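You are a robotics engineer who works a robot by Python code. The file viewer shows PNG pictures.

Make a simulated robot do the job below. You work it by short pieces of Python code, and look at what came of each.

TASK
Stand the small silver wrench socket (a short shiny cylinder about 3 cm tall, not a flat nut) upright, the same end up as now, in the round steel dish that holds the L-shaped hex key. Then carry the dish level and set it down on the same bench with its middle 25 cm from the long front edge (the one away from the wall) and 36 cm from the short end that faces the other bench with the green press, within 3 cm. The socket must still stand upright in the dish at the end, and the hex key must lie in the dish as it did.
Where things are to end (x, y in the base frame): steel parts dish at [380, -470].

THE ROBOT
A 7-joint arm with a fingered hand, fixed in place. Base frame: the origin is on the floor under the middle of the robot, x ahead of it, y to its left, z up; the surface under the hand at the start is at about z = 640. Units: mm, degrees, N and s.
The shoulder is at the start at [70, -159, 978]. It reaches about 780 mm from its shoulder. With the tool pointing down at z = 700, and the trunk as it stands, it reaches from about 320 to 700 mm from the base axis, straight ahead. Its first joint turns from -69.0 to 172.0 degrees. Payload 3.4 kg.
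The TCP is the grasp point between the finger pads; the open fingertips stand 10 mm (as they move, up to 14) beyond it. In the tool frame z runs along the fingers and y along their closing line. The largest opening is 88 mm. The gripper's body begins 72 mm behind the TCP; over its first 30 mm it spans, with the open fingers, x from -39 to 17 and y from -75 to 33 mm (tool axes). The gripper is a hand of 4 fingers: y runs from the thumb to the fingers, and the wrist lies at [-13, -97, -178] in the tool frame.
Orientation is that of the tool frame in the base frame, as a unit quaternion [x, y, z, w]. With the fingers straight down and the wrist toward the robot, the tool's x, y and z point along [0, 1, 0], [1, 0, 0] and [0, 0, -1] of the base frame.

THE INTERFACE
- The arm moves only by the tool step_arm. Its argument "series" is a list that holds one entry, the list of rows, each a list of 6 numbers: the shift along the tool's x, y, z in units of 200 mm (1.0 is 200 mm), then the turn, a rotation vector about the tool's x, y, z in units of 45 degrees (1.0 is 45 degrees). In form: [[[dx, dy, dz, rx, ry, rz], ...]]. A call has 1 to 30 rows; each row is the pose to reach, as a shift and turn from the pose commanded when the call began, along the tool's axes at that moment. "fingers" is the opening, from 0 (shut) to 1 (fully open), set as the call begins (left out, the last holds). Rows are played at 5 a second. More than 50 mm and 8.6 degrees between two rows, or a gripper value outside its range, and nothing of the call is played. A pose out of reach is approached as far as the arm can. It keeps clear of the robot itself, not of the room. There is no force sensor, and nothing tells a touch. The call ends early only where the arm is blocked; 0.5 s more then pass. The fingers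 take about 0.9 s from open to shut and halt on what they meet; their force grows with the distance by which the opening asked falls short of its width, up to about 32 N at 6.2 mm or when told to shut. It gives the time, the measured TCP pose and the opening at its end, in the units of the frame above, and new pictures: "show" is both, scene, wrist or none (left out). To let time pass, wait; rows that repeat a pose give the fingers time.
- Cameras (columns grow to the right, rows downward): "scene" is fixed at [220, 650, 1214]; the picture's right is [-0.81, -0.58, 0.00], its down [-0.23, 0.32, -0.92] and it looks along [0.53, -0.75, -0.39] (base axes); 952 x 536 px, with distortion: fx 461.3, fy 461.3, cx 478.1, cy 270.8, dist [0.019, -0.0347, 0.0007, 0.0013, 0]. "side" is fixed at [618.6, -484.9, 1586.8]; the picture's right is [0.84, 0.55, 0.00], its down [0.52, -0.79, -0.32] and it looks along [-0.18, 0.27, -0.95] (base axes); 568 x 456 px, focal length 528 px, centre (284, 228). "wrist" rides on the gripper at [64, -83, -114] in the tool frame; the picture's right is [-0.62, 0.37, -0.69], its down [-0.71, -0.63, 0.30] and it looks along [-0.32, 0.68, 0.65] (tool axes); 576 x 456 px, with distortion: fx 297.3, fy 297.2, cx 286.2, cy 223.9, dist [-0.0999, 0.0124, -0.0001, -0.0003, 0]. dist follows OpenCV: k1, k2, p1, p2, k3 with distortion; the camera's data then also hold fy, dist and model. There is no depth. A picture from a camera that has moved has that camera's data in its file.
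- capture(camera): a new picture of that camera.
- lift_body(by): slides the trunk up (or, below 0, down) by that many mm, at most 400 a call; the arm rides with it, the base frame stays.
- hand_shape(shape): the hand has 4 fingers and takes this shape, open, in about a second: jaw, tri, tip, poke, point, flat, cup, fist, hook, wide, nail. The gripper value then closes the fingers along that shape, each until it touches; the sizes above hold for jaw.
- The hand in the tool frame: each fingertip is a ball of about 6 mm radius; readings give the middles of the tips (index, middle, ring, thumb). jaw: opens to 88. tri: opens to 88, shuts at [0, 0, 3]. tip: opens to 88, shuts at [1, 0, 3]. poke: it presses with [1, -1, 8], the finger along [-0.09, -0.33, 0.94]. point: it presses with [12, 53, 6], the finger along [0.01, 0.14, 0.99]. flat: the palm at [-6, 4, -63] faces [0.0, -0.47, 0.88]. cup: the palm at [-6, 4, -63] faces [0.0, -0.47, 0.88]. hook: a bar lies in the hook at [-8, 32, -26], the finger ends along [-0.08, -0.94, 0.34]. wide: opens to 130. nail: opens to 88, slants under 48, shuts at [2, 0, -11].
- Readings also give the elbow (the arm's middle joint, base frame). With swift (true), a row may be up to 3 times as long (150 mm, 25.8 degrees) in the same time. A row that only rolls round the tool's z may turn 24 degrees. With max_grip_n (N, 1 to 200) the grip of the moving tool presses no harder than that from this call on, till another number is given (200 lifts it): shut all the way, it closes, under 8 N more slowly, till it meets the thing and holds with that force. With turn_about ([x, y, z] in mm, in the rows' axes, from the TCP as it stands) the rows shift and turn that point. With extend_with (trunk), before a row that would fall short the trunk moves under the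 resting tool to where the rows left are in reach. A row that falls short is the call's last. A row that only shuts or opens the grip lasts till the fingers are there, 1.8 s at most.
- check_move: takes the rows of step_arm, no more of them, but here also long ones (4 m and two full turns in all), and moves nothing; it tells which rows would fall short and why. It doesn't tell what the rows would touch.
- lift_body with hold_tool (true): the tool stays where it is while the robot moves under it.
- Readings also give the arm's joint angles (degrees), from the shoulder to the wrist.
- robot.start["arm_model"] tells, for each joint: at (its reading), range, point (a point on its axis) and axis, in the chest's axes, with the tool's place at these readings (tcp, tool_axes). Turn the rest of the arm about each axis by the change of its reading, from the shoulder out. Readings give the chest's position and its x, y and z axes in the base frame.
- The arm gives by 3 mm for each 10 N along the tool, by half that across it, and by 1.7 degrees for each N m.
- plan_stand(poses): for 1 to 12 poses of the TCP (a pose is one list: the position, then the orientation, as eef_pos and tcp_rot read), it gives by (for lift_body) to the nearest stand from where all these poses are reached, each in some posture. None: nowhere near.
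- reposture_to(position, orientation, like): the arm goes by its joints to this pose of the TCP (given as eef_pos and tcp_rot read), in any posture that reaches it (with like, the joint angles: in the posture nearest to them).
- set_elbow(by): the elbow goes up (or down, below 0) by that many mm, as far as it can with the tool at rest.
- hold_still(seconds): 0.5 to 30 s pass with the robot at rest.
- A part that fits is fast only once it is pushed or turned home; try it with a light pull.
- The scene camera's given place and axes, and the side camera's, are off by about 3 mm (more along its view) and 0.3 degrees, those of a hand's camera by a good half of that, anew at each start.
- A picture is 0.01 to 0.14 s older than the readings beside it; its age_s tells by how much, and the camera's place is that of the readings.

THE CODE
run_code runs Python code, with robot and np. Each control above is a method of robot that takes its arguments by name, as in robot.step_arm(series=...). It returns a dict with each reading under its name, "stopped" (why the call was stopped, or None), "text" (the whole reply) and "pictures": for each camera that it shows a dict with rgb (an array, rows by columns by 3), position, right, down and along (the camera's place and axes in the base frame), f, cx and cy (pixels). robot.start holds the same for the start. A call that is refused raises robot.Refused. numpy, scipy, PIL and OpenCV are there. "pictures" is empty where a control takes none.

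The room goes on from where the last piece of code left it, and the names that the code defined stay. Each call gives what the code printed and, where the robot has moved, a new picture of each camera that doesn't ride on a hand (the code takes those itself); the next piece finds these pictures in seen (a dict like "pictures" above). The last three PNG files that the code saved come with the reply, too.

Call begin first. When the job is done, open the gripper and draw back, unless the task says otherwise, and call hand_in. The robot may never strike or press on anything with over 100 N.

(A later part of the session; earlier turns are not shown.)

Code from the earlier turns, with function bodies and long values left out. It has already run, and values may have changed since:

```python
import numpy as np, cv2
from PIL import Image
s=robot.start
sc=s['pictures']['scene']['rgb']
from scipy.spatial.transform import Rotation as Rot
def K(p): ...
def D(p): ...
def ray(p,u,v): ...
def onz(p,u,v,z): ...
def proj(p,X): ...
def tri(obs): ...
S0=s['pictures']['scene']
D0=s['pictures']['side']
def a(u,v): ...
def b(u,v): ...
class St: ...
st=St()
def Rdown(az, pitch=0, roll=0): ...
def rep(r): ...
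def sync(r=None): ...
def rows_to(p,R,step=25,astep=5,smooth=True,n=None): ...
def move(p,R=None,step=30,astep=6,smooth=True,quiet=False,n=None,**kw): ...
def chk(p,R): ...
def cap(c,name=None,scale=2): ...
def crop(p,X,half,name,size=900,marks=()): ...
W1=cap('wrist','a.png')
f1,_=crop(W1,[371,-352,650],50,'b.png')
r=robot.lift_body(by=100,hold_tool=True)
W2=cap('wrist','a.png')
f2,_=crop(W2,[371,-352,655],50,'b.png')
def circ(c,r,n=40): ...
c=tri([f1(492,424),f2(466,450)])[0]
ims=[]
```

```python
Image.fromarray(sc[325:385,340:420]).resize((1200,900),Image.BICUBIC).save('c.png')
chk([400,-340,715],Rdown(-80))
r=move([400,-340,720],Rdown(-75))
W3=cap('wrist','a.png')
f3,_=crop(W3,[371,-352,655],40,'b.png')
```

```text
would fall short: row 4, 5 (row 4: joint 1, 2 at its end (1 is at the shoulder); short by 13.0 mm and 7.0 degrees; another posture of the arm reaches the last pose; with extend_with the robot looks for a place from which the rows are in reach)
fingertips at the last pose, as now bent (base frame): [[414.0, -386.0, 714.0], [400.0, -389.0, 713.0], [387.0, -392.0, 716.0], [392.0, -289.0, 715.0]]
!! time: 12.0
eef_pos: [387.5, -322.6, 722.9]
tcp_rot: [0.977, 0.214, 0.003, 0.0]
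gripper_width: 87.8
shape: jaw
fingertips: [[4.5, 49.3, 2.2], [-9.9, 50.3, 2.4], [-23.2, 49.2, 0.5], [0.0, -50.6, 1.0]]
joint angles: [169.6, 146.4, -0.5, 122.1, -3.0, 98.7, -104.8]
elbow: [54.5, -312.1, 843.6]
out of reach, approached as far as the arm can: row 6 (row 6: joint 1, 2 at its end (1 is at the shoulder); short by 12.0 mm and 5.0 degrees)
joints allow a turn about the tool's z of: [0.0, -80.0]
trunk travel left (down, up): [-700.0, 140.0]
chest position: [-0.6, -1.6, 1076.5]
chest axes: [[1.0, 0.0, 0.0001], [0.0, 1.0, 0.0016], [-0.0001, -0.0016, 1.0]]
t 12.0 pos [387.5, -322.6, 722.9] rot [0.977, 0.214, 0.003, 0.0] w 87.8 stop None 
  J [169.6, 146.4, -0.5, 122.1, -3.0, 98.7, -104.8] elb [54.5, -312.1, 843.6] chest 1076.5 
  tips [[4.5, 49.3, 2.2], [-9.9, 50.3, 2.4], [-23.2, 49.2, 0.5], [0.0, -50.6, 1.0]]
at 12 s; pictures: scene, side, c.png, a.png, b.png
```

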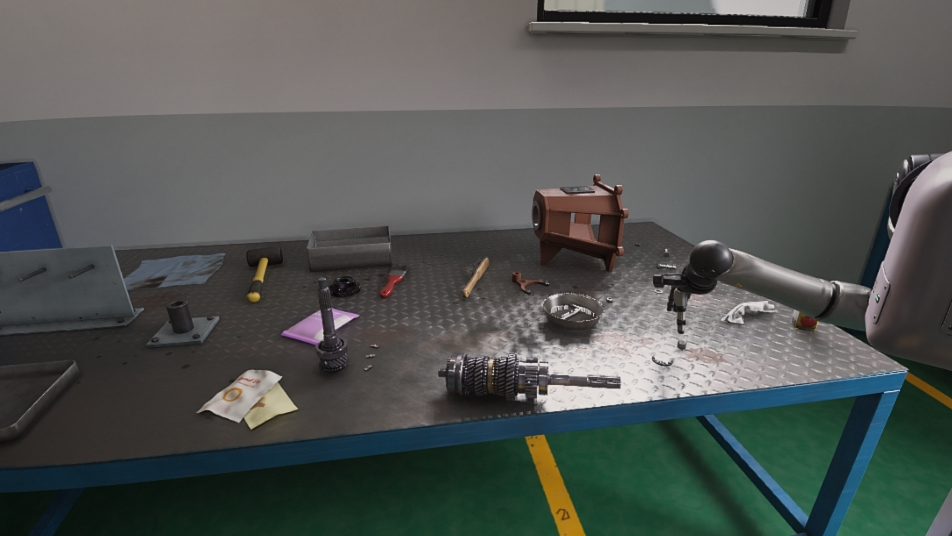

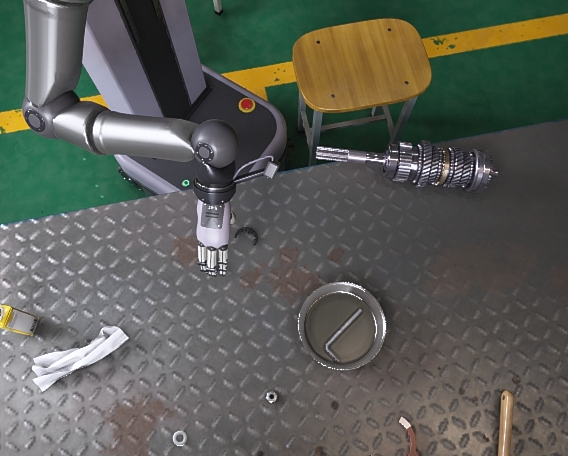

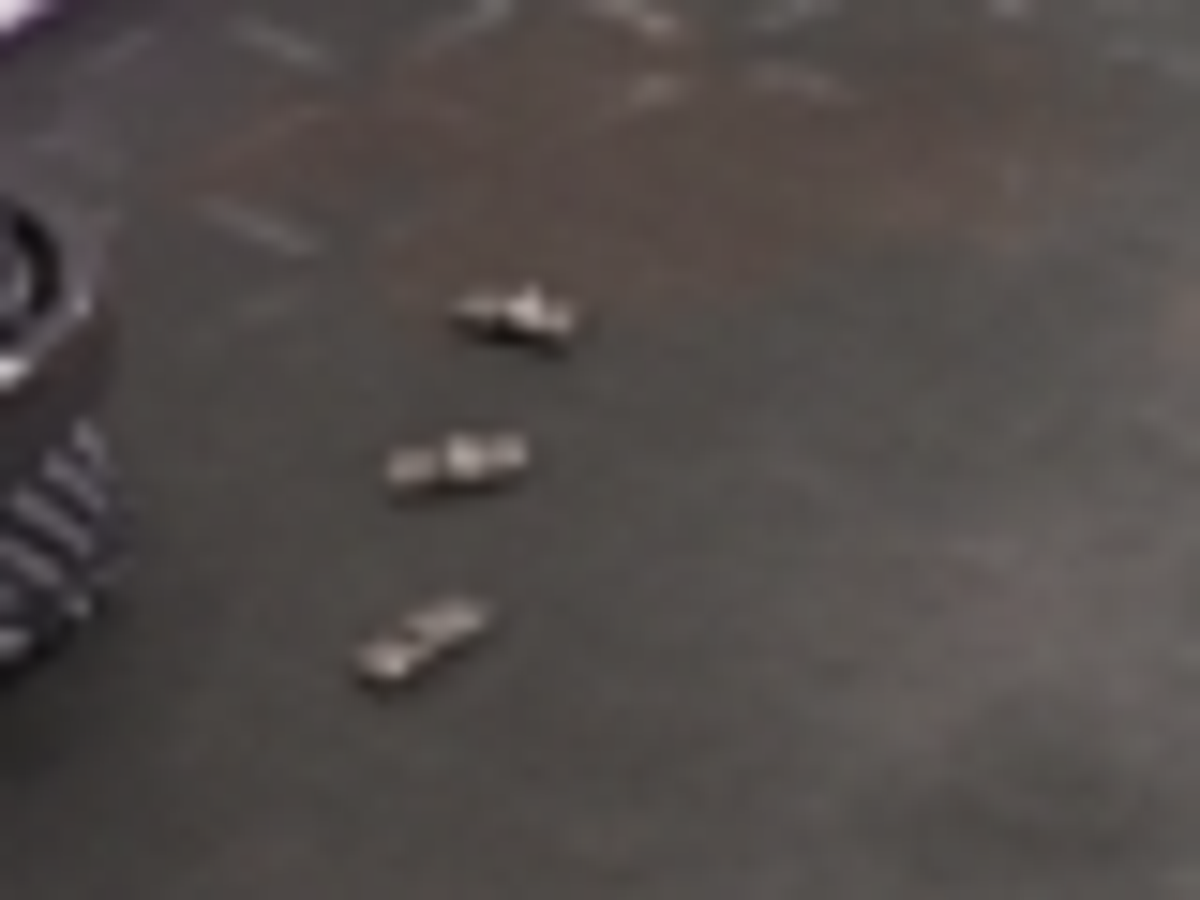

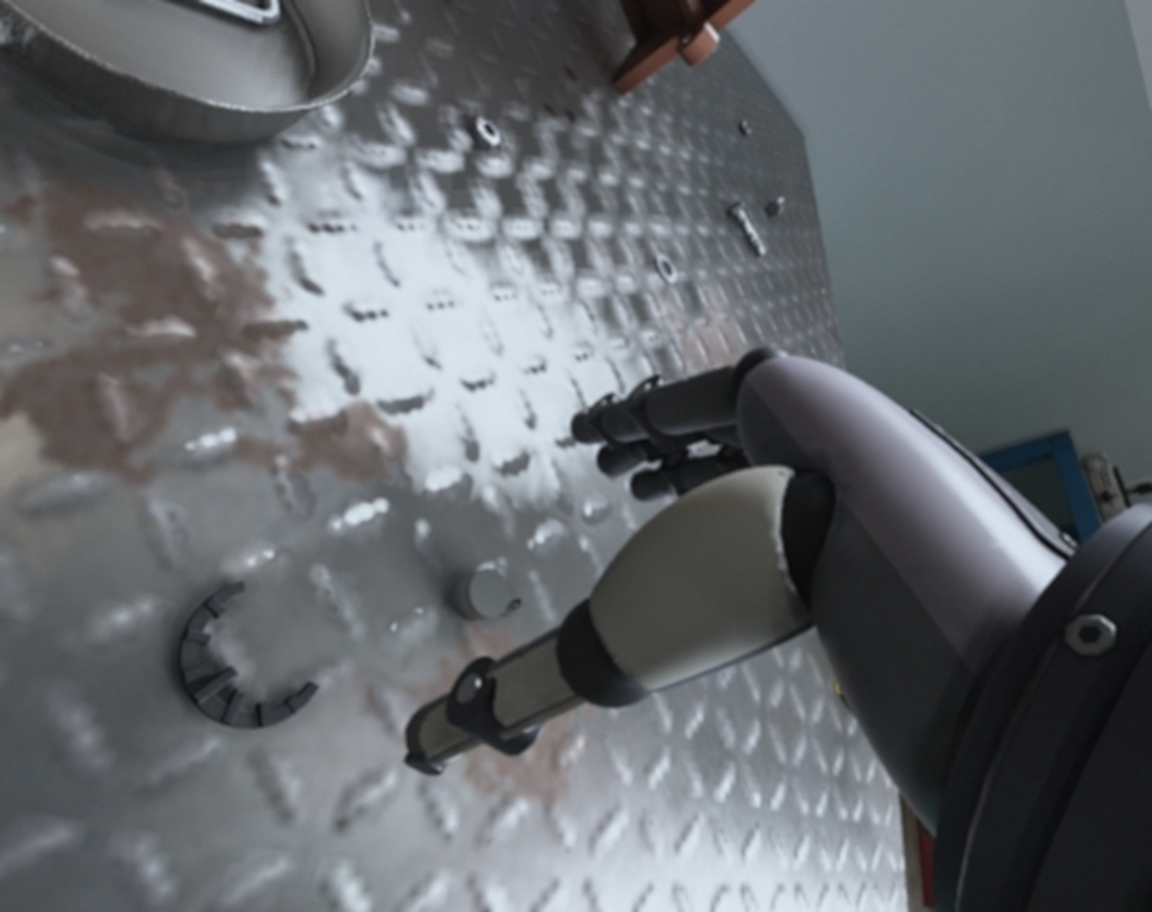

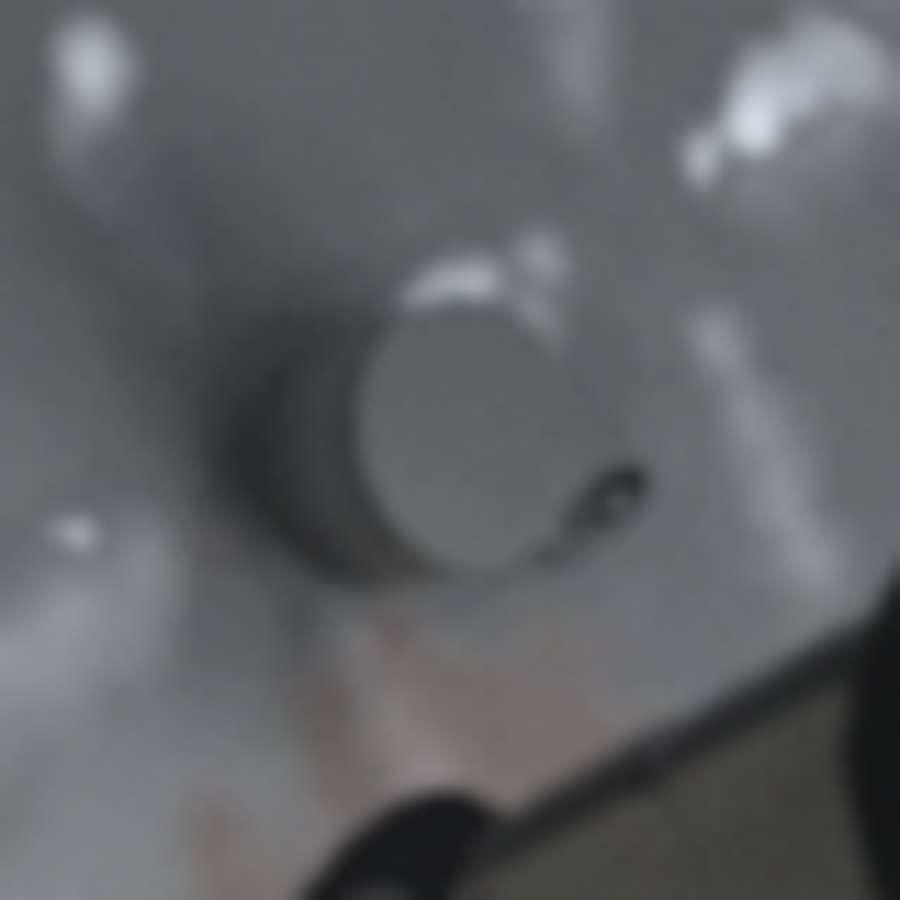

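```python
print(tri([f1(492,424),f2(466,450),f3(480,435)]), tri([f1(578,513),f2(570,508),f3(635,485)]))
_,i1=crop(W3,[558,-900,650],40,'c.png')
move([450,-320,790],Rdown(-20))
r=robot.set_elbow(by=80); rep(r)
move([590,-330,790],Rdown(0))
W4=cap('wrist','a.png')
```

```text
(array([ 372. , -352.6,  656.3]), [np.float64(0.9), np.float64(1.0), np.float64(0.7)]) (array([ 364.8, -358.3,  662.4]), [np.float64(0.7), np.float64(0.7), np.float64(0.2)])
!! time: 13.3
eef_pos: [404.5, -322.9, 744.4]
tcp_rot: [0.943, 0.332, 0.002, 0.0]
gripper_width: 87.8
shape: jaw
fingertips: [[4.5, 49.3, 2.2], [-9.9, 50.3, 2.4], [-23.2, 49.2, 0.5], [0.0, -50.6, 1.0]]
joint angles: [169.5, 135.1, -1.4, 123.8, 9.0, 91.8, -108.7]
elbow: [62.7, -357.8, 876.0]
out of reach, approached as far as the arm can: row 5 (row 5: joint 1 at its end (1 is at the shoulder); short by 8.0 mm and 3.0 degrees)
joints allow a turn about the tool's z of: [0.0, -60.0]
trunk travel left (down, up): [-700.0, 140.0]
chest position: [-0.5, -2.2, 1077.1]
chest axes: [[1.0, 0.0, 0.0001], [0.0, 1.0, 0.0015], [-0.0001, -0.0015, 1.0]]
t 13.3 pos [404.5, -322.9, 744.4] rot [0.943, 0.332, 0.002, 0.0] w 87.8 stop None 
  J [169.5, 135.1, -1.4, 123.8, 9.0, 91.8, -108.7] elb [62.7, -357.8, 876.0] chest 1077.1 
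  tips [[4.5, 49.3, 2.2], [-9.9, 50.3, 2.4], [-23.2, 49.2, 0.5], [0.0, -50.6, 1.0]]
t 13.8 pos [404.5, -323.1, 744.5] rot [0.944, 0.33, 0.003, 0.001] w 87.8 stop None 
  J [169.4, 135.1, -1.3, 123.8, 9.1, 91.7, -108.7] elb [62.2, -354.1, 876.5] chest 1077.1 
  tips [[4.5, 49.3, 2.2], [-9.9, 50.3, 2.4], [-23.2, 49.2, 0.5], [0.0, -50.6, 1.0]]
!! time: 14.4
eef_pos: [404.8, -323.2, 745.1]
tcp_rot: [0.942, 0.335, -0.001, 0.001]
gripper_width: 87.8
shape: jaw
fingertips: [[4.5, 49.3, 2.2], [-9.9, 50.3, 2.4], [-23.2, 49.2, 0.5], [0.0, -50.6, 1.0]]
joint angles: [169.6, 134.7, -1.4, 123.5, 9.5, 91.7, -109.2]
elbow: [63.4, -358.5, 882.6]
out of reach, approached as far as the arm can: row 2 (row 2: joint 1 at its end (1 is at the shoulder); short by 9.0 mm and 2.0 degrees)
joints allow a turn about the tool's z of: [0.0, -60.0]
trunk travel left (down, up): [-700.0, 140.0]
chest position: [-0.4, -2.2, 1077.1]
chest axes: [[1.0, 0.0, 0.0], [0.0, 1.0, 0.0015], [0.0, -0.0015, 1.0]]
t 14.4 pos [404.8, -323.2, 745.1] rot [0.942, 0.335, -0.001, 0.001] w 87.8 stop None 
  J [169.6, 134.7, -1.4, 123.5, 9.5, 91.7, -109.2] elb [63.4, -358.5, 882.6] chest 1077.1 
  tips [[4.5, 49.3, 2.2], [-9.9, 50.3, 2.4], [-23.2, 49.2, 0.5], [0.0, -50.6, 1.0]]
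at 14 s; pictures: scene, side, c.png, a.png
```

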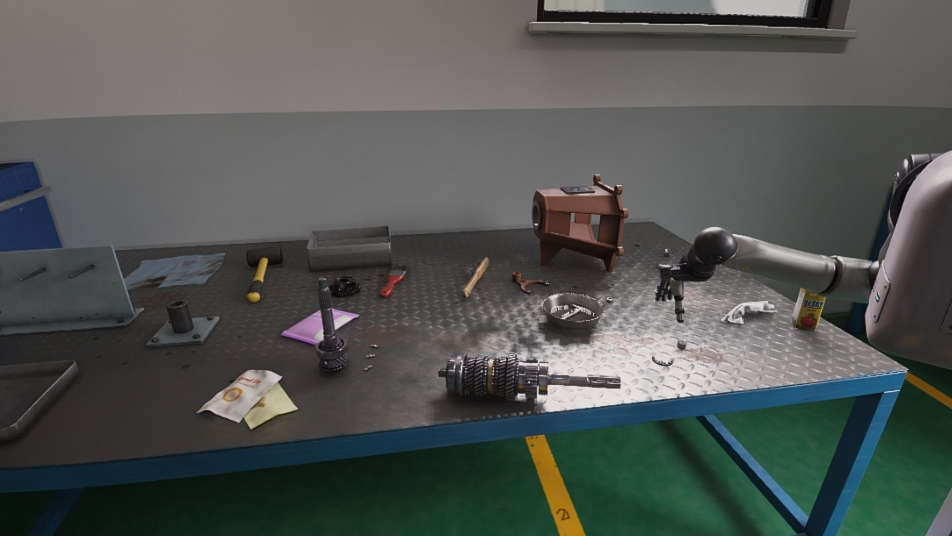

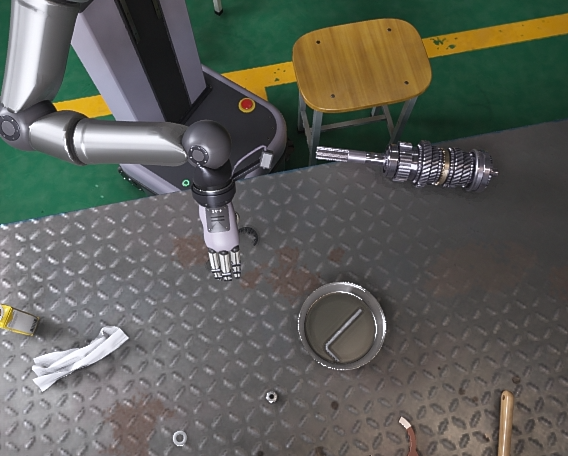

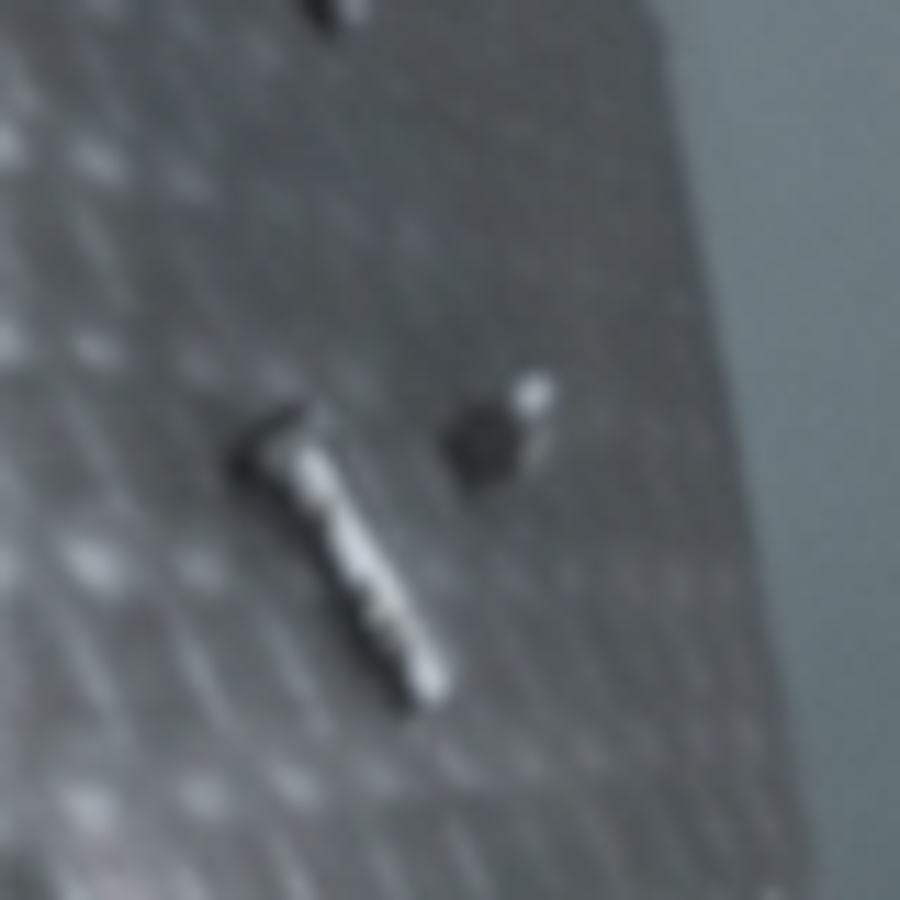

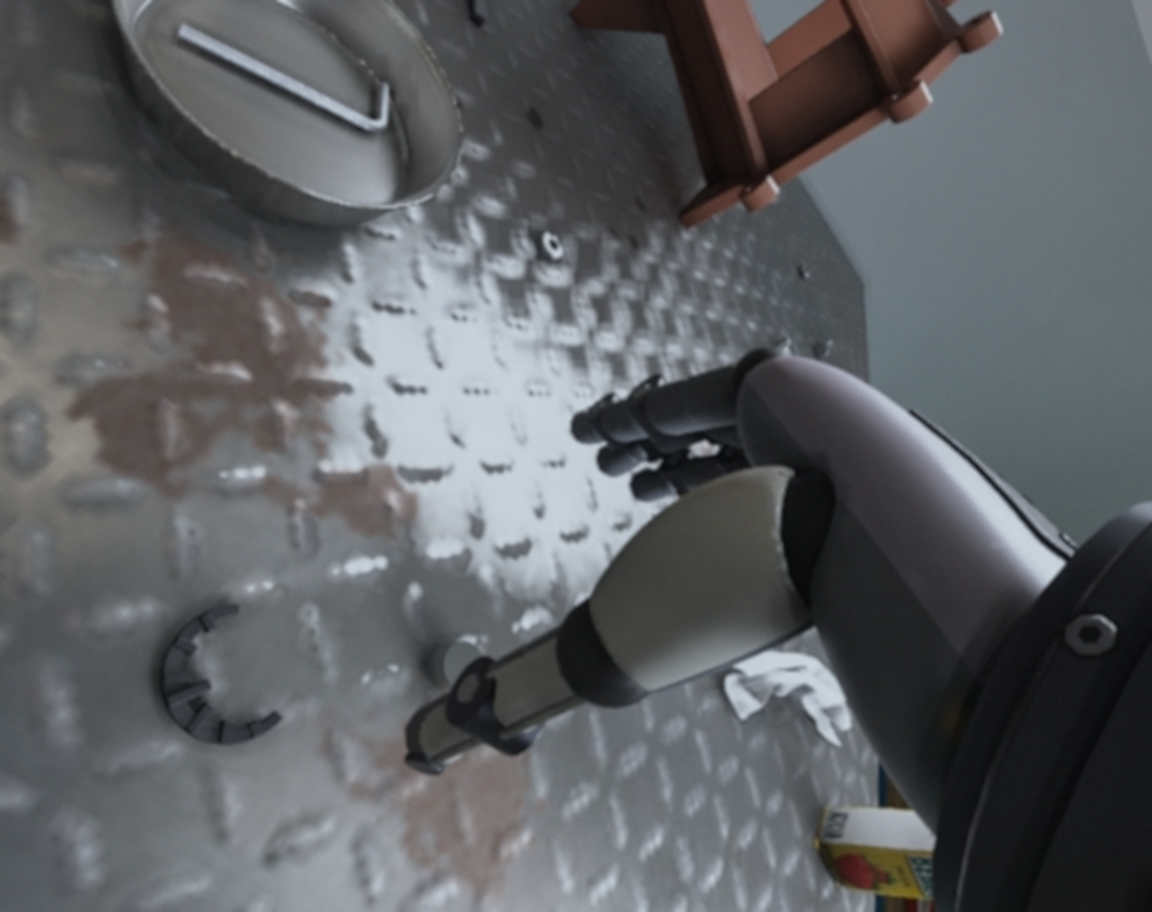

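```python
from scipy.optimize import least_squares
am=s['arm_model']; q0=np.array(am['at']); PT=np.array(am['point']); AX=np.array(am['axis']); AX/=np.linalg.norm(AX,axis=1)[:,None]; RG=np.array(am['range'])
T0=np.array(am['tcp']); R0=Rot.from_matrix(np.array(am['tool_axes']).T)
def fk(q,cz):
    R=Rot.identity(); t=np.zeros(3); pts=[]
    for i in range(7):
        pts.append(R.apply(PT[i])+t)
        Ri=Rot.from_rotvec(AX[i]*np.radians(q[i]-q0[i])); ti=PT[i]-Ri.apply(PT[i])
        t=R.apply(ti)+t; R=R*Ri
    o=np.array([0,0,cz])
    return R.apply(T0)+t+o,R*R0,np.array(pts)+o
r=st.last; print(fk(r['joint angles'],r['chest position'][2])[0],r['eef_pos'])
def ik(p,R,cz,qi,wl=0.05,like=None):
    mid=RG.mean(1); half=(RG[:,1]-RG[:,0])/2
    def f(q):
        P,Q,_=fk(q,cz)
        reg=((q-mid)/half)**3*3 if like is None else (q-like)*wl
        return np.r_[(P-p)*3,np.degrees((Q.inv()*R).as_rotvec())*10,reg]
    o=least_squares(f,np.clip(qi,RG[:,0]+1,RG[:,1]-1),bounds=(RG[:,0],RG[:,1]))
    P,Q,pts=fk(o.x,cz)
    return o.x,np.linalg.norm(P-p),np.minimum(o.x-RG[:,0],RG[:,1]-o.x).min(),pts[3]
np.set_printoptions(suppress=True,precision=1,linewidth=160)
qs=np.array([120,80,30,110,50,50,-110.])
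for cz in (980,1080,1160):
  for az in (-40,-20,0,30,60,90):
    for P in ([372,-352,652],[600,-320,660]):
        q,e,m,el=ik(np.array(P),Rdown(az),cz,qs)
        print(cz,az,P,q,'err %.1f marg %.0f'%(e,m),el)
```

```text
[ 404.17870743 -322.71084007  744.85629083] [404.8, -323.2, 745.1]
980 -40 [372, -352, 652] [ 88.8  94.8  58.1 128.1  26.8  62.9 -82.7] err 0.0 marg 16 [  69.9 -439.   965.5]
980 -40 [600, -320, 660] [103.7  41.6  37.1  77.1  64.7  44.  -83.3] err 0.0 marg 65 [ 289.  -331.1 1010.7]
980 -20 [372, -352, 652] [  78.2  100.    68.   126.4   28.8   44.9 -103.5] err 0.0 marg 18 [  45.  -438.3  974.7]
980 -20 [600, -320, 660] [114.2  20.1  -2.9  78.5  58.5   5.4 -61.3] err 0.0 marg 43 [ 320.1 -255.7 1062.2]
980 0 [372, -352, 652] [  55.7  101.8   88.3  121.8   41.7   26.2 -129. ] err 0.0 marg 22 [  44.6 -437.9  996.3]
980 0 [600, -320, 660] [ 102.4   50.9   39.9   74.9   86.9   19.7 -145.7] err 0.0 marg 26 [ 260.4 -363.6 1000.2]
980 30 [372, -352, 652] [ 156.2   62.   -31.1  111.1   39.2  -12.8 -130.8] err 0.0 marg 14 [ 139.3 -412.  1079.2]
980 30 [600, -320, 660] [ 94.1  50.8  49.1  60.  -32.4 -30.5 -53.4] err 0.0 marg 58 [ 263.8 -361.2  975.9]
980 60 [372, -352, 652] [ 144.3   61.4  -19.5   98.5    8.1  -35.1 -122. ] err 0.0 marg 26 [ 164.3 -408.4 1066.8]
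980 60 [600, -320, 660] [ 81.8  35.8  52.7  23.2 -12.2 -65.7 -94.1] err 0.0 marg 21 [ 304.5 -303.5  929.2]
980 90 [372, -352, 652] [  95.7   83.2   55.3   86.9  -46.2  -65.6 -106.3] err 0.0 marg 49 [ 127.  -433.2  970. ]
980 90 [600, -320, 660] [  81.3   26.8   19.2   11.4   17.6  -82.1 -121. ] err 20.5 marg 9 [ 316.4 -275.8  915.6]
1080 -40 [372, -352, 652] [ 91.2  75.5  34.1 113.3  12.8  53.5 -55. ] err 0.0 marg 31 [ 155.4 -425.  1058.8]
1080 -40 [600, -320, 660] [ 87.1  32.9  35.7  61.2  61.9  34.2 -75.6] err 0.0 marg 56 [ 311.8 -296.2 1045.2]
1080 -20 [372, -352, 652] [ 90.9  82.4  35.1 111.8   3.6  37.9 -70.8] err 0.0 marg 32 [ 123.  -433.3 1058.1]
1080 -20 [600, -320, 660] [ 93.4  26.6  13.1  62.9  50.1  10.7 -63.1] err 0.0 marg 50 [ 323.5 -277.7 1068. ]
1080 0 [372, -352, 652] [100.1  85.1  26.3 107.5  -1.2  19.7 -84.4] err 0.0 marg 36 [ 109.8 -435.9 1061.8]
1080 0 [600, -320, 660] [ 89.3  35.6  25.4  58.6 -31.6  -1.9 -11.1] err 0.0 marg 57 [ 303.5 -311.3 1052.1]
1080 30 [372, -352, 652] [ 78.9  85.9  51.   97.2 -37.4  -9.5 -73.2] err 0.0 marg 47 [ 107.2 -435.7 1054.8]
1080 30 [600, -320, 660] [ 73.9  39.7  54.5  38.  -11.7 -31.2 -74.4] err 0.0 marg 36 [ 285.7 -319.2 1001. ]
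1080 60 [372, -352, 652] [  69.4   80.2   63.4   84.3  -29.8  -35.3 -103.1] err 0.0 marg 60 [ 132.9 -429.6 1043. ]
1080 60 [600, -320, 660] [  68.9   27.2   29.1   11.4   21.6  -59.5 -105.7] err 15.1 marg 9 [ 298.5 -273.8  965.6]
1080 90 [372, -352, 652] [  66.2   71.8   69.9   71.9  -37.6  -57.8 -120. ] err 0.0 marg 52 [ 168.6 -415.6 1026. ]
1080 90 [600, -320, 660] [  71.2   25.4   21.7   11.4   20.1  -69.9 -126.8] err 35.9 marg 9 [ 304.3 -268.7  972.6]
1160 -40 [372, -352, 652] [ 86.3  43.3  11.2  97.1   6.4  47.  -12.6] err 0.0 marg 47 [ 274.5 -346.  1119.4]
1160 -40 [600, -320, 660] [ 66.   24.9  48.7  34.7  64.6  28.6 -86.5] err 0.0 marg 33 [ 301.9 -256.5 1036.7]
1160 -20 [372, -352, 652] [ 76.6  63.   31.8  95.6 -12.9  37.7 -38.2] err 0.0 marg 48 [ 200.1 -400.8 1104.6]
1160 -20 [600, -320, 660] [ 73.3  16.4   2.8  37.7  42.8   0.8 -38.8] err 0.0 marg 36 [ 318.7 -235.8 1056.2]
1160 0 [372, -352, 652] [ 76.5  65.9  31.7  91.3 -38.3  25.4 -33.3] err 0.0 marg 53 [ 188.2 -407.4 1107. ]
1160 0 [600, -320, 660] [ 63.9  29.2  47.1  29.1 -12.  -10.  -41.7] err 0.0 marg 27 [ 289.4 -276.3 1031.2]
1160 30 [372, -352, 652] [  33.2   73.6   91.2   80.6   -7.5  -10.6 -107.3] err 0.0 marg 56 [ 128.2 -418.5 1071.9]
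1160 30 [600, -320, 660] [ 57.3  26.1  58.1  11.4   2.2 -34.8 -87.3] err 14.9 marg 9 [ 281.6 -259.4 1006.3]
1160 60 [372, -352, 652] [  45.2   67.5   80.3   66.3  -19.3  -36.1 -116.8] err 0.0 marg 55 [ 160.3 -406.  1063.5]
1160 60 [600, -320, 660] [  60.3   26.1   42.6   11.4   14.4  -48.3 -111.3] err 36.7 marg 9 [ 284.5 -263.8 1013.5]
1160 90 [372, -352, 652] [  48.5   58.1   80.4   50.7  -32.6  -59.1 -130.6] err 0.0 marg 41 [ 194.8 -381.  1043.4]
1160 90 [600, -320, 660] [  62.5   25.3   42.7   11.4    3.   -58.8 -129.7] err 55.6 marg 9 [ 291.3 -260.4 1021.4]
at 14 s; pictures: none, as the robot has not moved
```

```python
r=robot.lift_body(by=100); rep(r)
P=np.array([480,-320,880.]); q,e,m,el=ik(P,Rdown(0),1177,np.array([100,70,26,100,10,20,-84.])); print(q,e,m,el)
r=robot.reposture_to(position=list(P),orientation=list(Rdown(0).as_quat()),like=list(q)); rep(r); sync()
r=robot.lift_body(by=-100); rep(r); sync()
move([590,-330,770],Rdown(0))
W4=cap('wrist','a.png')
```

```text
t 16.2 pos [404.7, -323.9, 844.2] rot [0.942, 0.335, -0.001, 0.001] w 87.8 stop None 
  J [169.7, 134.2, -1.5, 123.7, 10.0, 91.8, -108.8] elb [61.4, -357.2, 979.1] chest 1177.0 
  tips [[4.5, 49.3, 2.2], [-9.9, 50.3, 2.4], [-23.2, 49.2, 0.5], [0.0, -50.6, 1.0]]
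[ 117.3   79.8   37.1  109.1   55.6   34.2 -131.2] 0.0020968031849668174 34.89241042967622 [ 138.7 -430.5 1187.8]
t 18.5 pos [479.8, -320.5, 880.8] rot [0.706, 0.708, 0.001, 0.001] w 87.8 stop None 
  J [127.6, 78.6, 27.2, 110.3, 56.5, 33.7, -130.1] elb [141.6, -429.0, 1192.2] chest 1167.5 
  tips [[4.5, 49.3, 2.2], [-9.9, 50.3, 2.4], [-23.2, 49.2, 0.5], [0.0, -50.6, 1.0]]
t 20.2 pos [481.4, -320.1, 781.2] rot [0.707, 0.707, 0.001, 0.001] w 87.8 stop None 
  J [126.5, 78.7, 28.2, 110.3, 55.9, 33.8, -129.8] elb [138.7, -431.2, 1091.0] chest 1070.1 
  tips [[4.5, 49.3, 2.2], [-9.9, 50.3, 2.4], [-23.2, 49.2, 0.5], [0.0, -50.6, 1.0]]
t 22.3 pos [588.2, -328.1, 768.3] rot [0.707, 0.707, 0.001, -0.001] w 87.8 stop None 
  J [110.5, 52.6, 33.1, 80.2, 88.1, 19.6, -145.3] elb [249.0, -373.9, 1109.1] chest 1068.8 
  tips [[4.5, 49.3, 2.2], [-9.9, 50.3, 2.4], [-23.2, 49.2, 0.5], [0.0, -50.6, 1.0]]
at 22 s; pictures: scene, side, a.png
```

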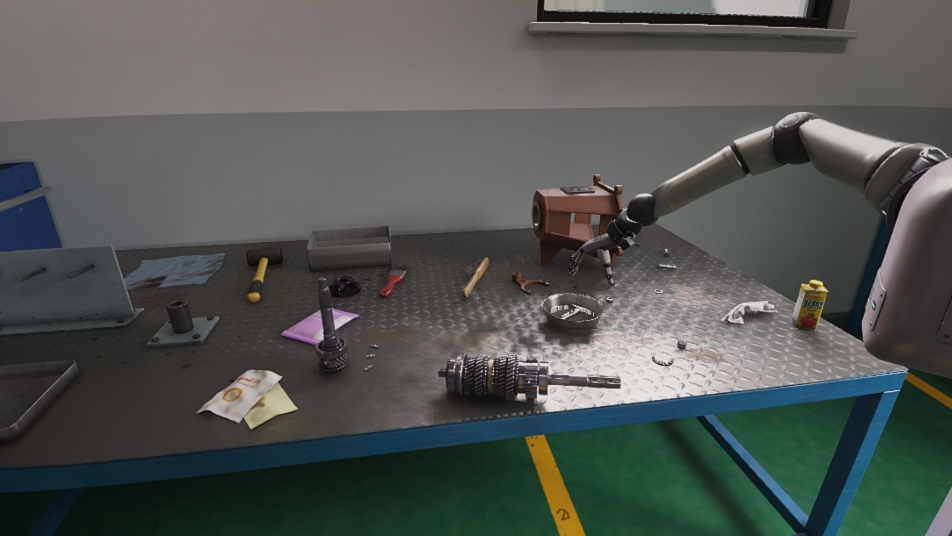

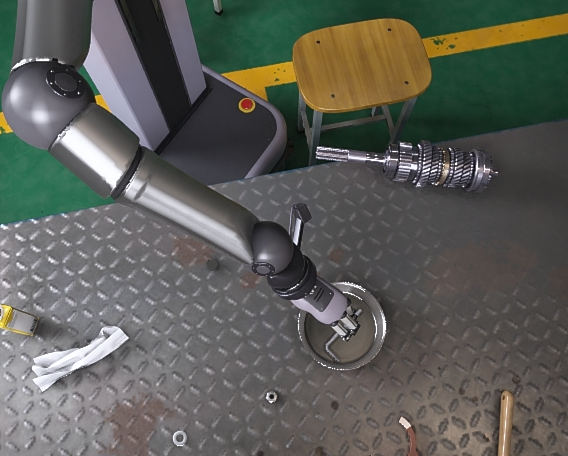

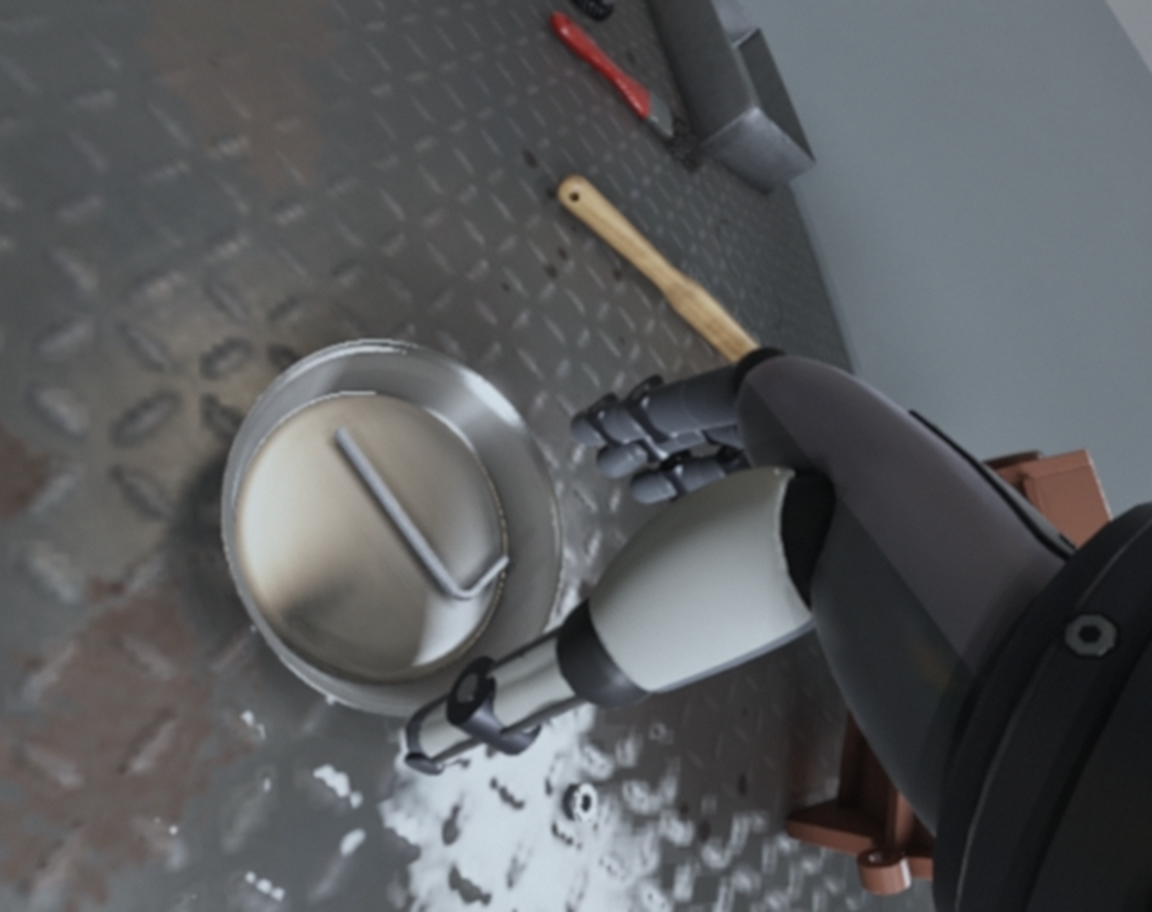

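```python
def w(p,x,y): return (p,(x+.5)/2-.5,(y+.5)/2-.5)
rim=[w(W4,*q) for q in [(222,520),(240,430),(290,370),(380,340),(470,372),(535,440),(562,530),(548,620),(250,620),(330,698)]]+[w(W1,*q) for q in [(296,70),(315,25),(360,11),(450,50),(520,135),(542,205),(525,245),(480,257),(400,222),(330,155)]]+[b(*q) for q in [(672,540),(1025,545),(850,366),(845,720),(725,415),(970,668)]]
flo=[w(W4,*q) for q in [(238,530),(265,440),(350,393),(430,412),(490,480),(505,550),(470,640),(380,681),(290,650)]]+[w(W1,*q) for q in [(345,69),(400,90),(460,140),(495,210)]]+[b(*q) for q in [(700,550),(988,550),(845,407),(750,445)]]
def fitc(obs,x0):
    def f(x): return [np.linalg.norm(onz(*o,x[2])[:2]-x[:2])-x[3] for o in obs]
    o=least_squares(f,x0); return o.x,np.round(o.fun,1)
print(fitc(rim,[627,-321,679,77])); print(fitc(flo,[627,-321,645,62]))
print('key end',tri([w(W4,340,432),w(W1,343,97),w(W2,335,8),b(922,481)]))
print('key corner',tri([w(W4,462,595),w(W1,475,205),w(W2,482,110),b(787,628)]))
print('key short',tri([w(W4,505,558),w(W1,492,178),w(W2,490,75),b(832,684)]))
print('nut',tri([w(W4,584,802),(W1,300,170),(W2,309.5,117),w(W3,487,131),a(517,395),b(566,827)]))
# table marks
print('spot',tri([w(W1,551,209),b(818,862)]), tri([w(W1,618,242),w(W2,607,129),w(W3,570,73),b(757,1045)]))
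print('rust',tri([w(W1,137,162),w(W2,150,115),b(826,260)]))
```

```text
(array([ 626.3, -321.1,  683.7,   74.1]), array([-0.1, -0.8, -1.4, -0.8, -2.1, -0.9, -1.4, -1.3,  0.8,  1. ,  0.1, -0.6,  1.1,  2.6, -0.8,  1.1,  0.9,  1. , -0.6,  0.1, -0.9,  2.8,  1.1,  0.6, -1.1,
       -0.3]))
(array([ 629.1, -321.4,  649.8,   63.3]), array([-1.4, -1.3, -1.2, -0.6, -0.4, -0.1, -0.2,  0.3,  1.1,  2.3, -1.5, -0.9,  2.1, -1.2,  1.6,  2.6, -1. ]))
key end (array([ 641.1, -277.5,  658.2]), [np.float64(1.0), np.float64(0.2), np.float64(1.2), np.float64(1.8)])
key corner (array([ 624.7, -364.4,  658. ]), [np.float64(0.3), np.float64(1.2), np.float64(1.3), np.float64(2.1)])
key short (array([ 653.6, -372.9,  660.4]), [np.float64(1.1), np.float64(1.0), np.float64(0.4), np.float64(0.9)])
nut (array([ 590.2, -483.5,  648.1]), [np.float64(0.6), np.float64(0.5), np.float64(1.0), np.float64(1.1), np.float64(1.6), np.float64(1.3)])
spot (array([ 687.9, -436.8,  643.8]), [np.float64(0.7), np.float64(0.7)]) (array([ 673.4, -512.5,  663.8]), [np.float64(21.8), np.float64(24.2), np.float64(65.6), np.float64(29.4)])
rust (array([ 552.3, -209. ,  640. ]), [np.float64(0.8), np.float64(1.1), np.float64(1.6)])
at 22 s; pictures: none, as the robot has not moved
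```

```python
S1=cap('scene')
mk=[circ([626.5,-321,683],75,60),circ([627,-321,653],63,60)]
ims=[crop(S1,[627,-321,660],40,None,700,marks=mk)[1],crop(W1,[627,-321,660],80,None,700,marks=mk)[1],crop(W4,[627,-321,665],105,None,700,marks=mk)[1],crop(D0,[627,-321,665],52,None,700,marks=mk)[1]]
Image.fromarray(np.vstack([np.hstack(ims[:2]),np.hstack(ims[2:])])).save('a.png')
im=W3['rgb'][:130,:220].astype(float); im=np.clip((im/255)**0.7*300,0,255).astype(np.uint8)
Image.fromarray(im).resize((1320,780),Image.BICUBIC).save('b.png')
```

```text
at 22 s; pictures: a.png, b.png
```

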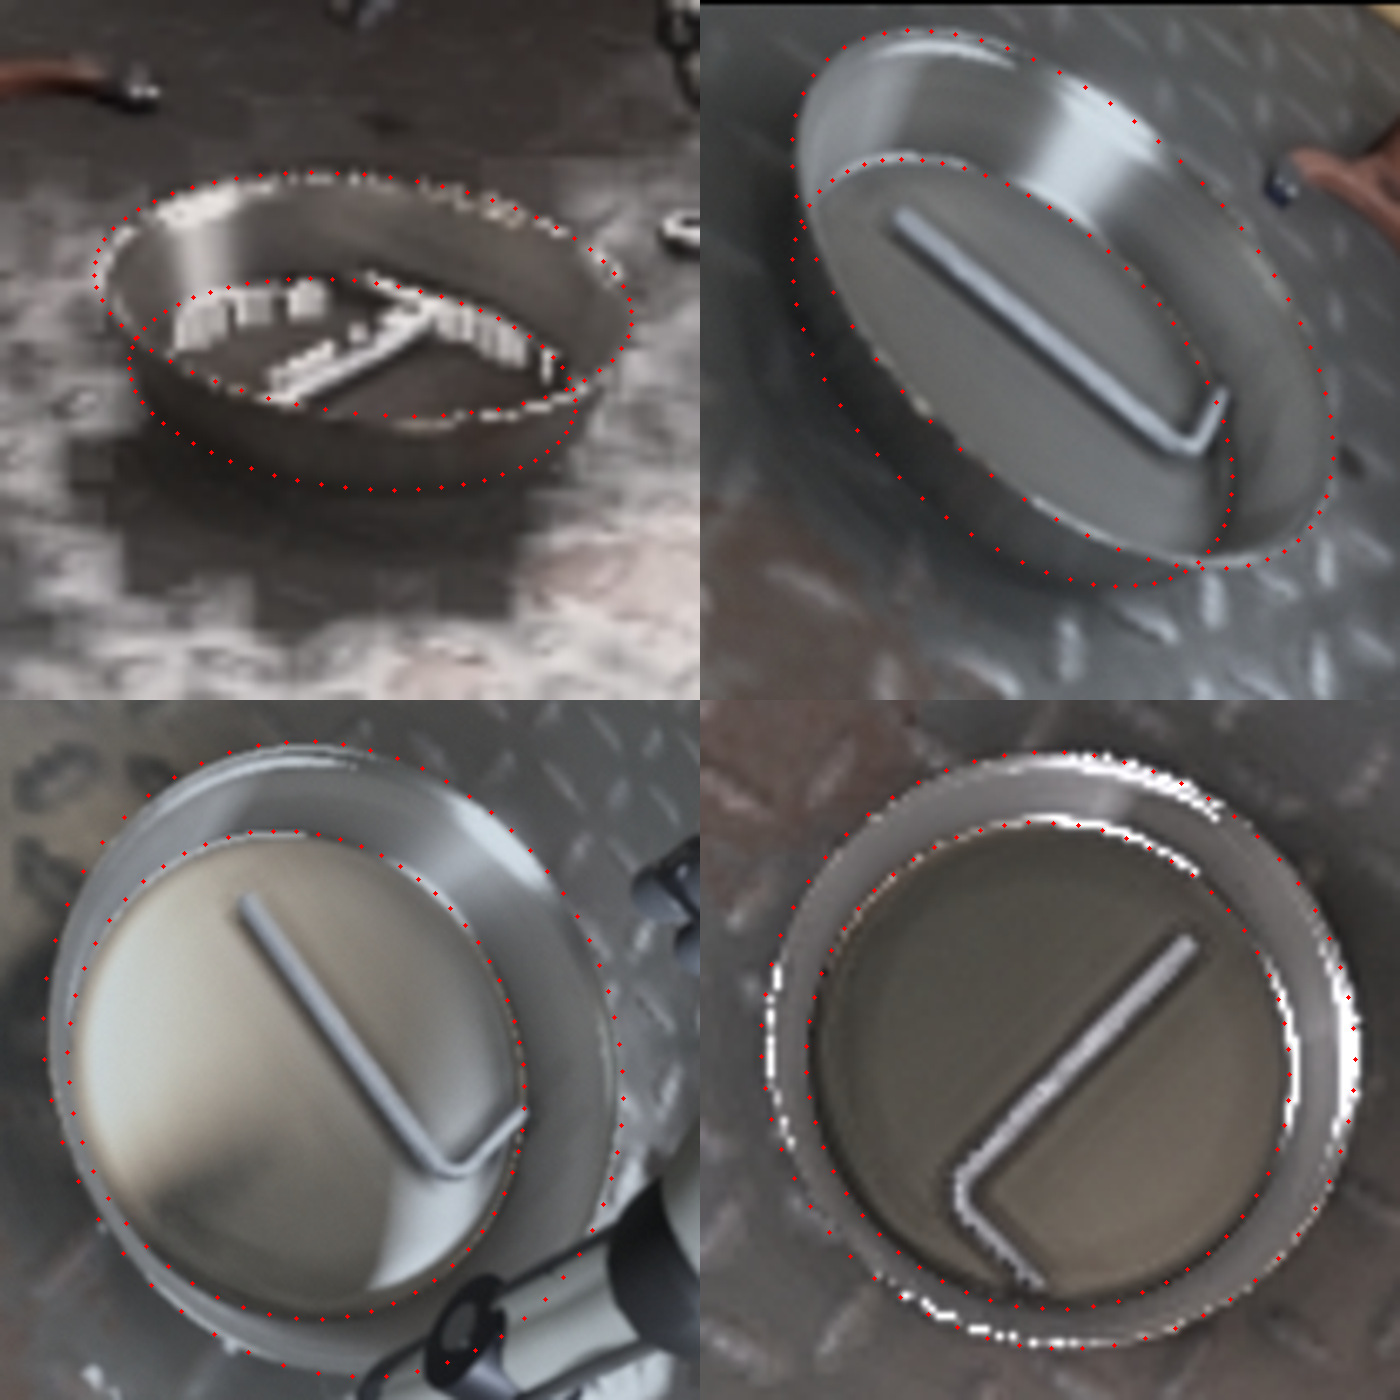

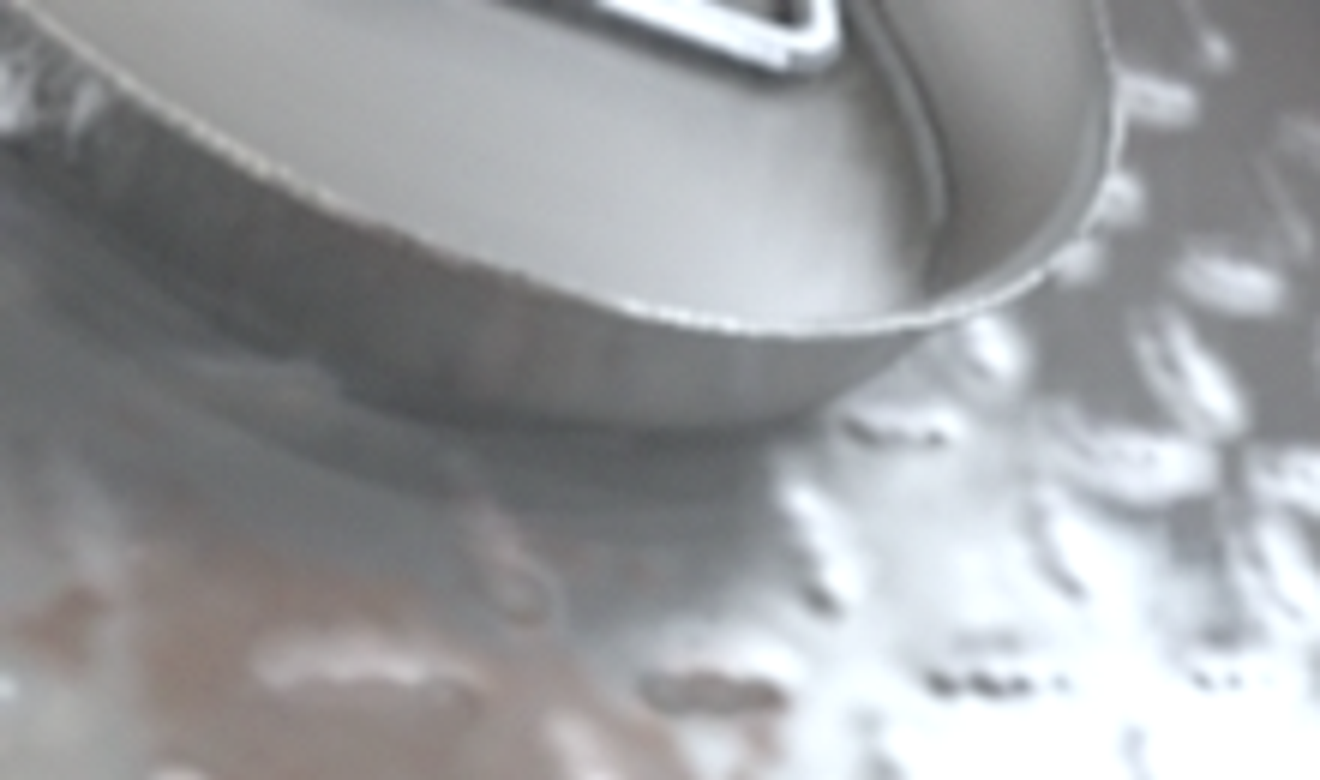

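```python
move([560,-200,930],Rdown(10))
Rv=Rdown(30,0,0)
r=chk([520,120,1050],Rv)
r=move([520,120,1050],Rv)
def grip(f,n=6,**kw):
    r=robot.step_arm(series=[[[0.]*6]*n],fingers=f,**kw); rep(r); return r
H={}
for name,f in (('open',.3),('shut',0.03)):
    r=grip(f); H[name]=(cap('scene'),r)
ims=[crop(H[k][0],st.p+[-20,-10,55],80,None,800,marks=[st.p[None]])[1] for k in H]
Image.fromarray(np.hstack(ims)).save('a.png')
```

```text
t 24.9 pos [556.9, -201.9, 928.7] rot [0.643, 0.766, -0.001, -0.001] w 87.8 stop None 
  J [135.7, 51.2, 37.0, 102.5, 91.0, 39.7, -141.8] elb [217.1, -365.1, 1189.1] chest 1068.7 
  tips [[4.5, 49.3, 2.2], [-9.9, 50.3, 2.4], [-23.2, 49.2, 0.5], [0.0, -50.6, 1.0]]
every row is in reach
fingertips at the last pose, as now bent (base frame): [[559.0, 149.0, 1047.0], [567.0, 137.0, 1046.0], [574.0, 125.0, 1049.0], [476.0, 95.0, 1048.0]]
t 28.9 pos [519.5, 118.5, 1049.5] rot [0.5, 0.866, -0.001, 0.0] w 87.8 stop None 
  J [132.7, 11.1, 65.0, 85.4, 109.6, 51.9, -138.7] elb [283.6, -187.5, 1250.0] chest 1067.3 
  tips [[4.5, 49.3, 2.2], [-9.9, 50.3, 2.4], [-23.2, 49.2, 0.5], [0.0, -50.6, 1.0]]
t 31.3 pos [519.4, 118.6, 1050.0] rot [0.5, 0.866, -0.001, 0.0] w 26.7 stop None 
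  J [132.6, 11.0, 65.1, 85.3, 109.6, 51.9, -138.8] elb [283.6, -187.5, 1250.0] chest 1067.4 
  tips [[5.3, 19.9, 2.9], [-9.4, 19.4, 3.4], [-23.0, 20.1, -0.6], [0.2, -19.5, 2.0]]
t 33.5 pos [519.4, 118.6, 1050.0] rot [0.5, 0.866, -0.001, 0.0] w 3.3 stop None 
  J [132.6, 11.0, 65.1, 85.3, 109.6, 51.9, -138.8] elb [283.6, -187.5, 1250.0] chest 1067.4 
  tips [[4.9, 6.4, 2.4], [-9.5, 6.8, 2.2], [-23.1, 8.0, 0.7], [0.3, -8.1, 2.1]]
at 34 s; pictures: scene, side, a.png
```

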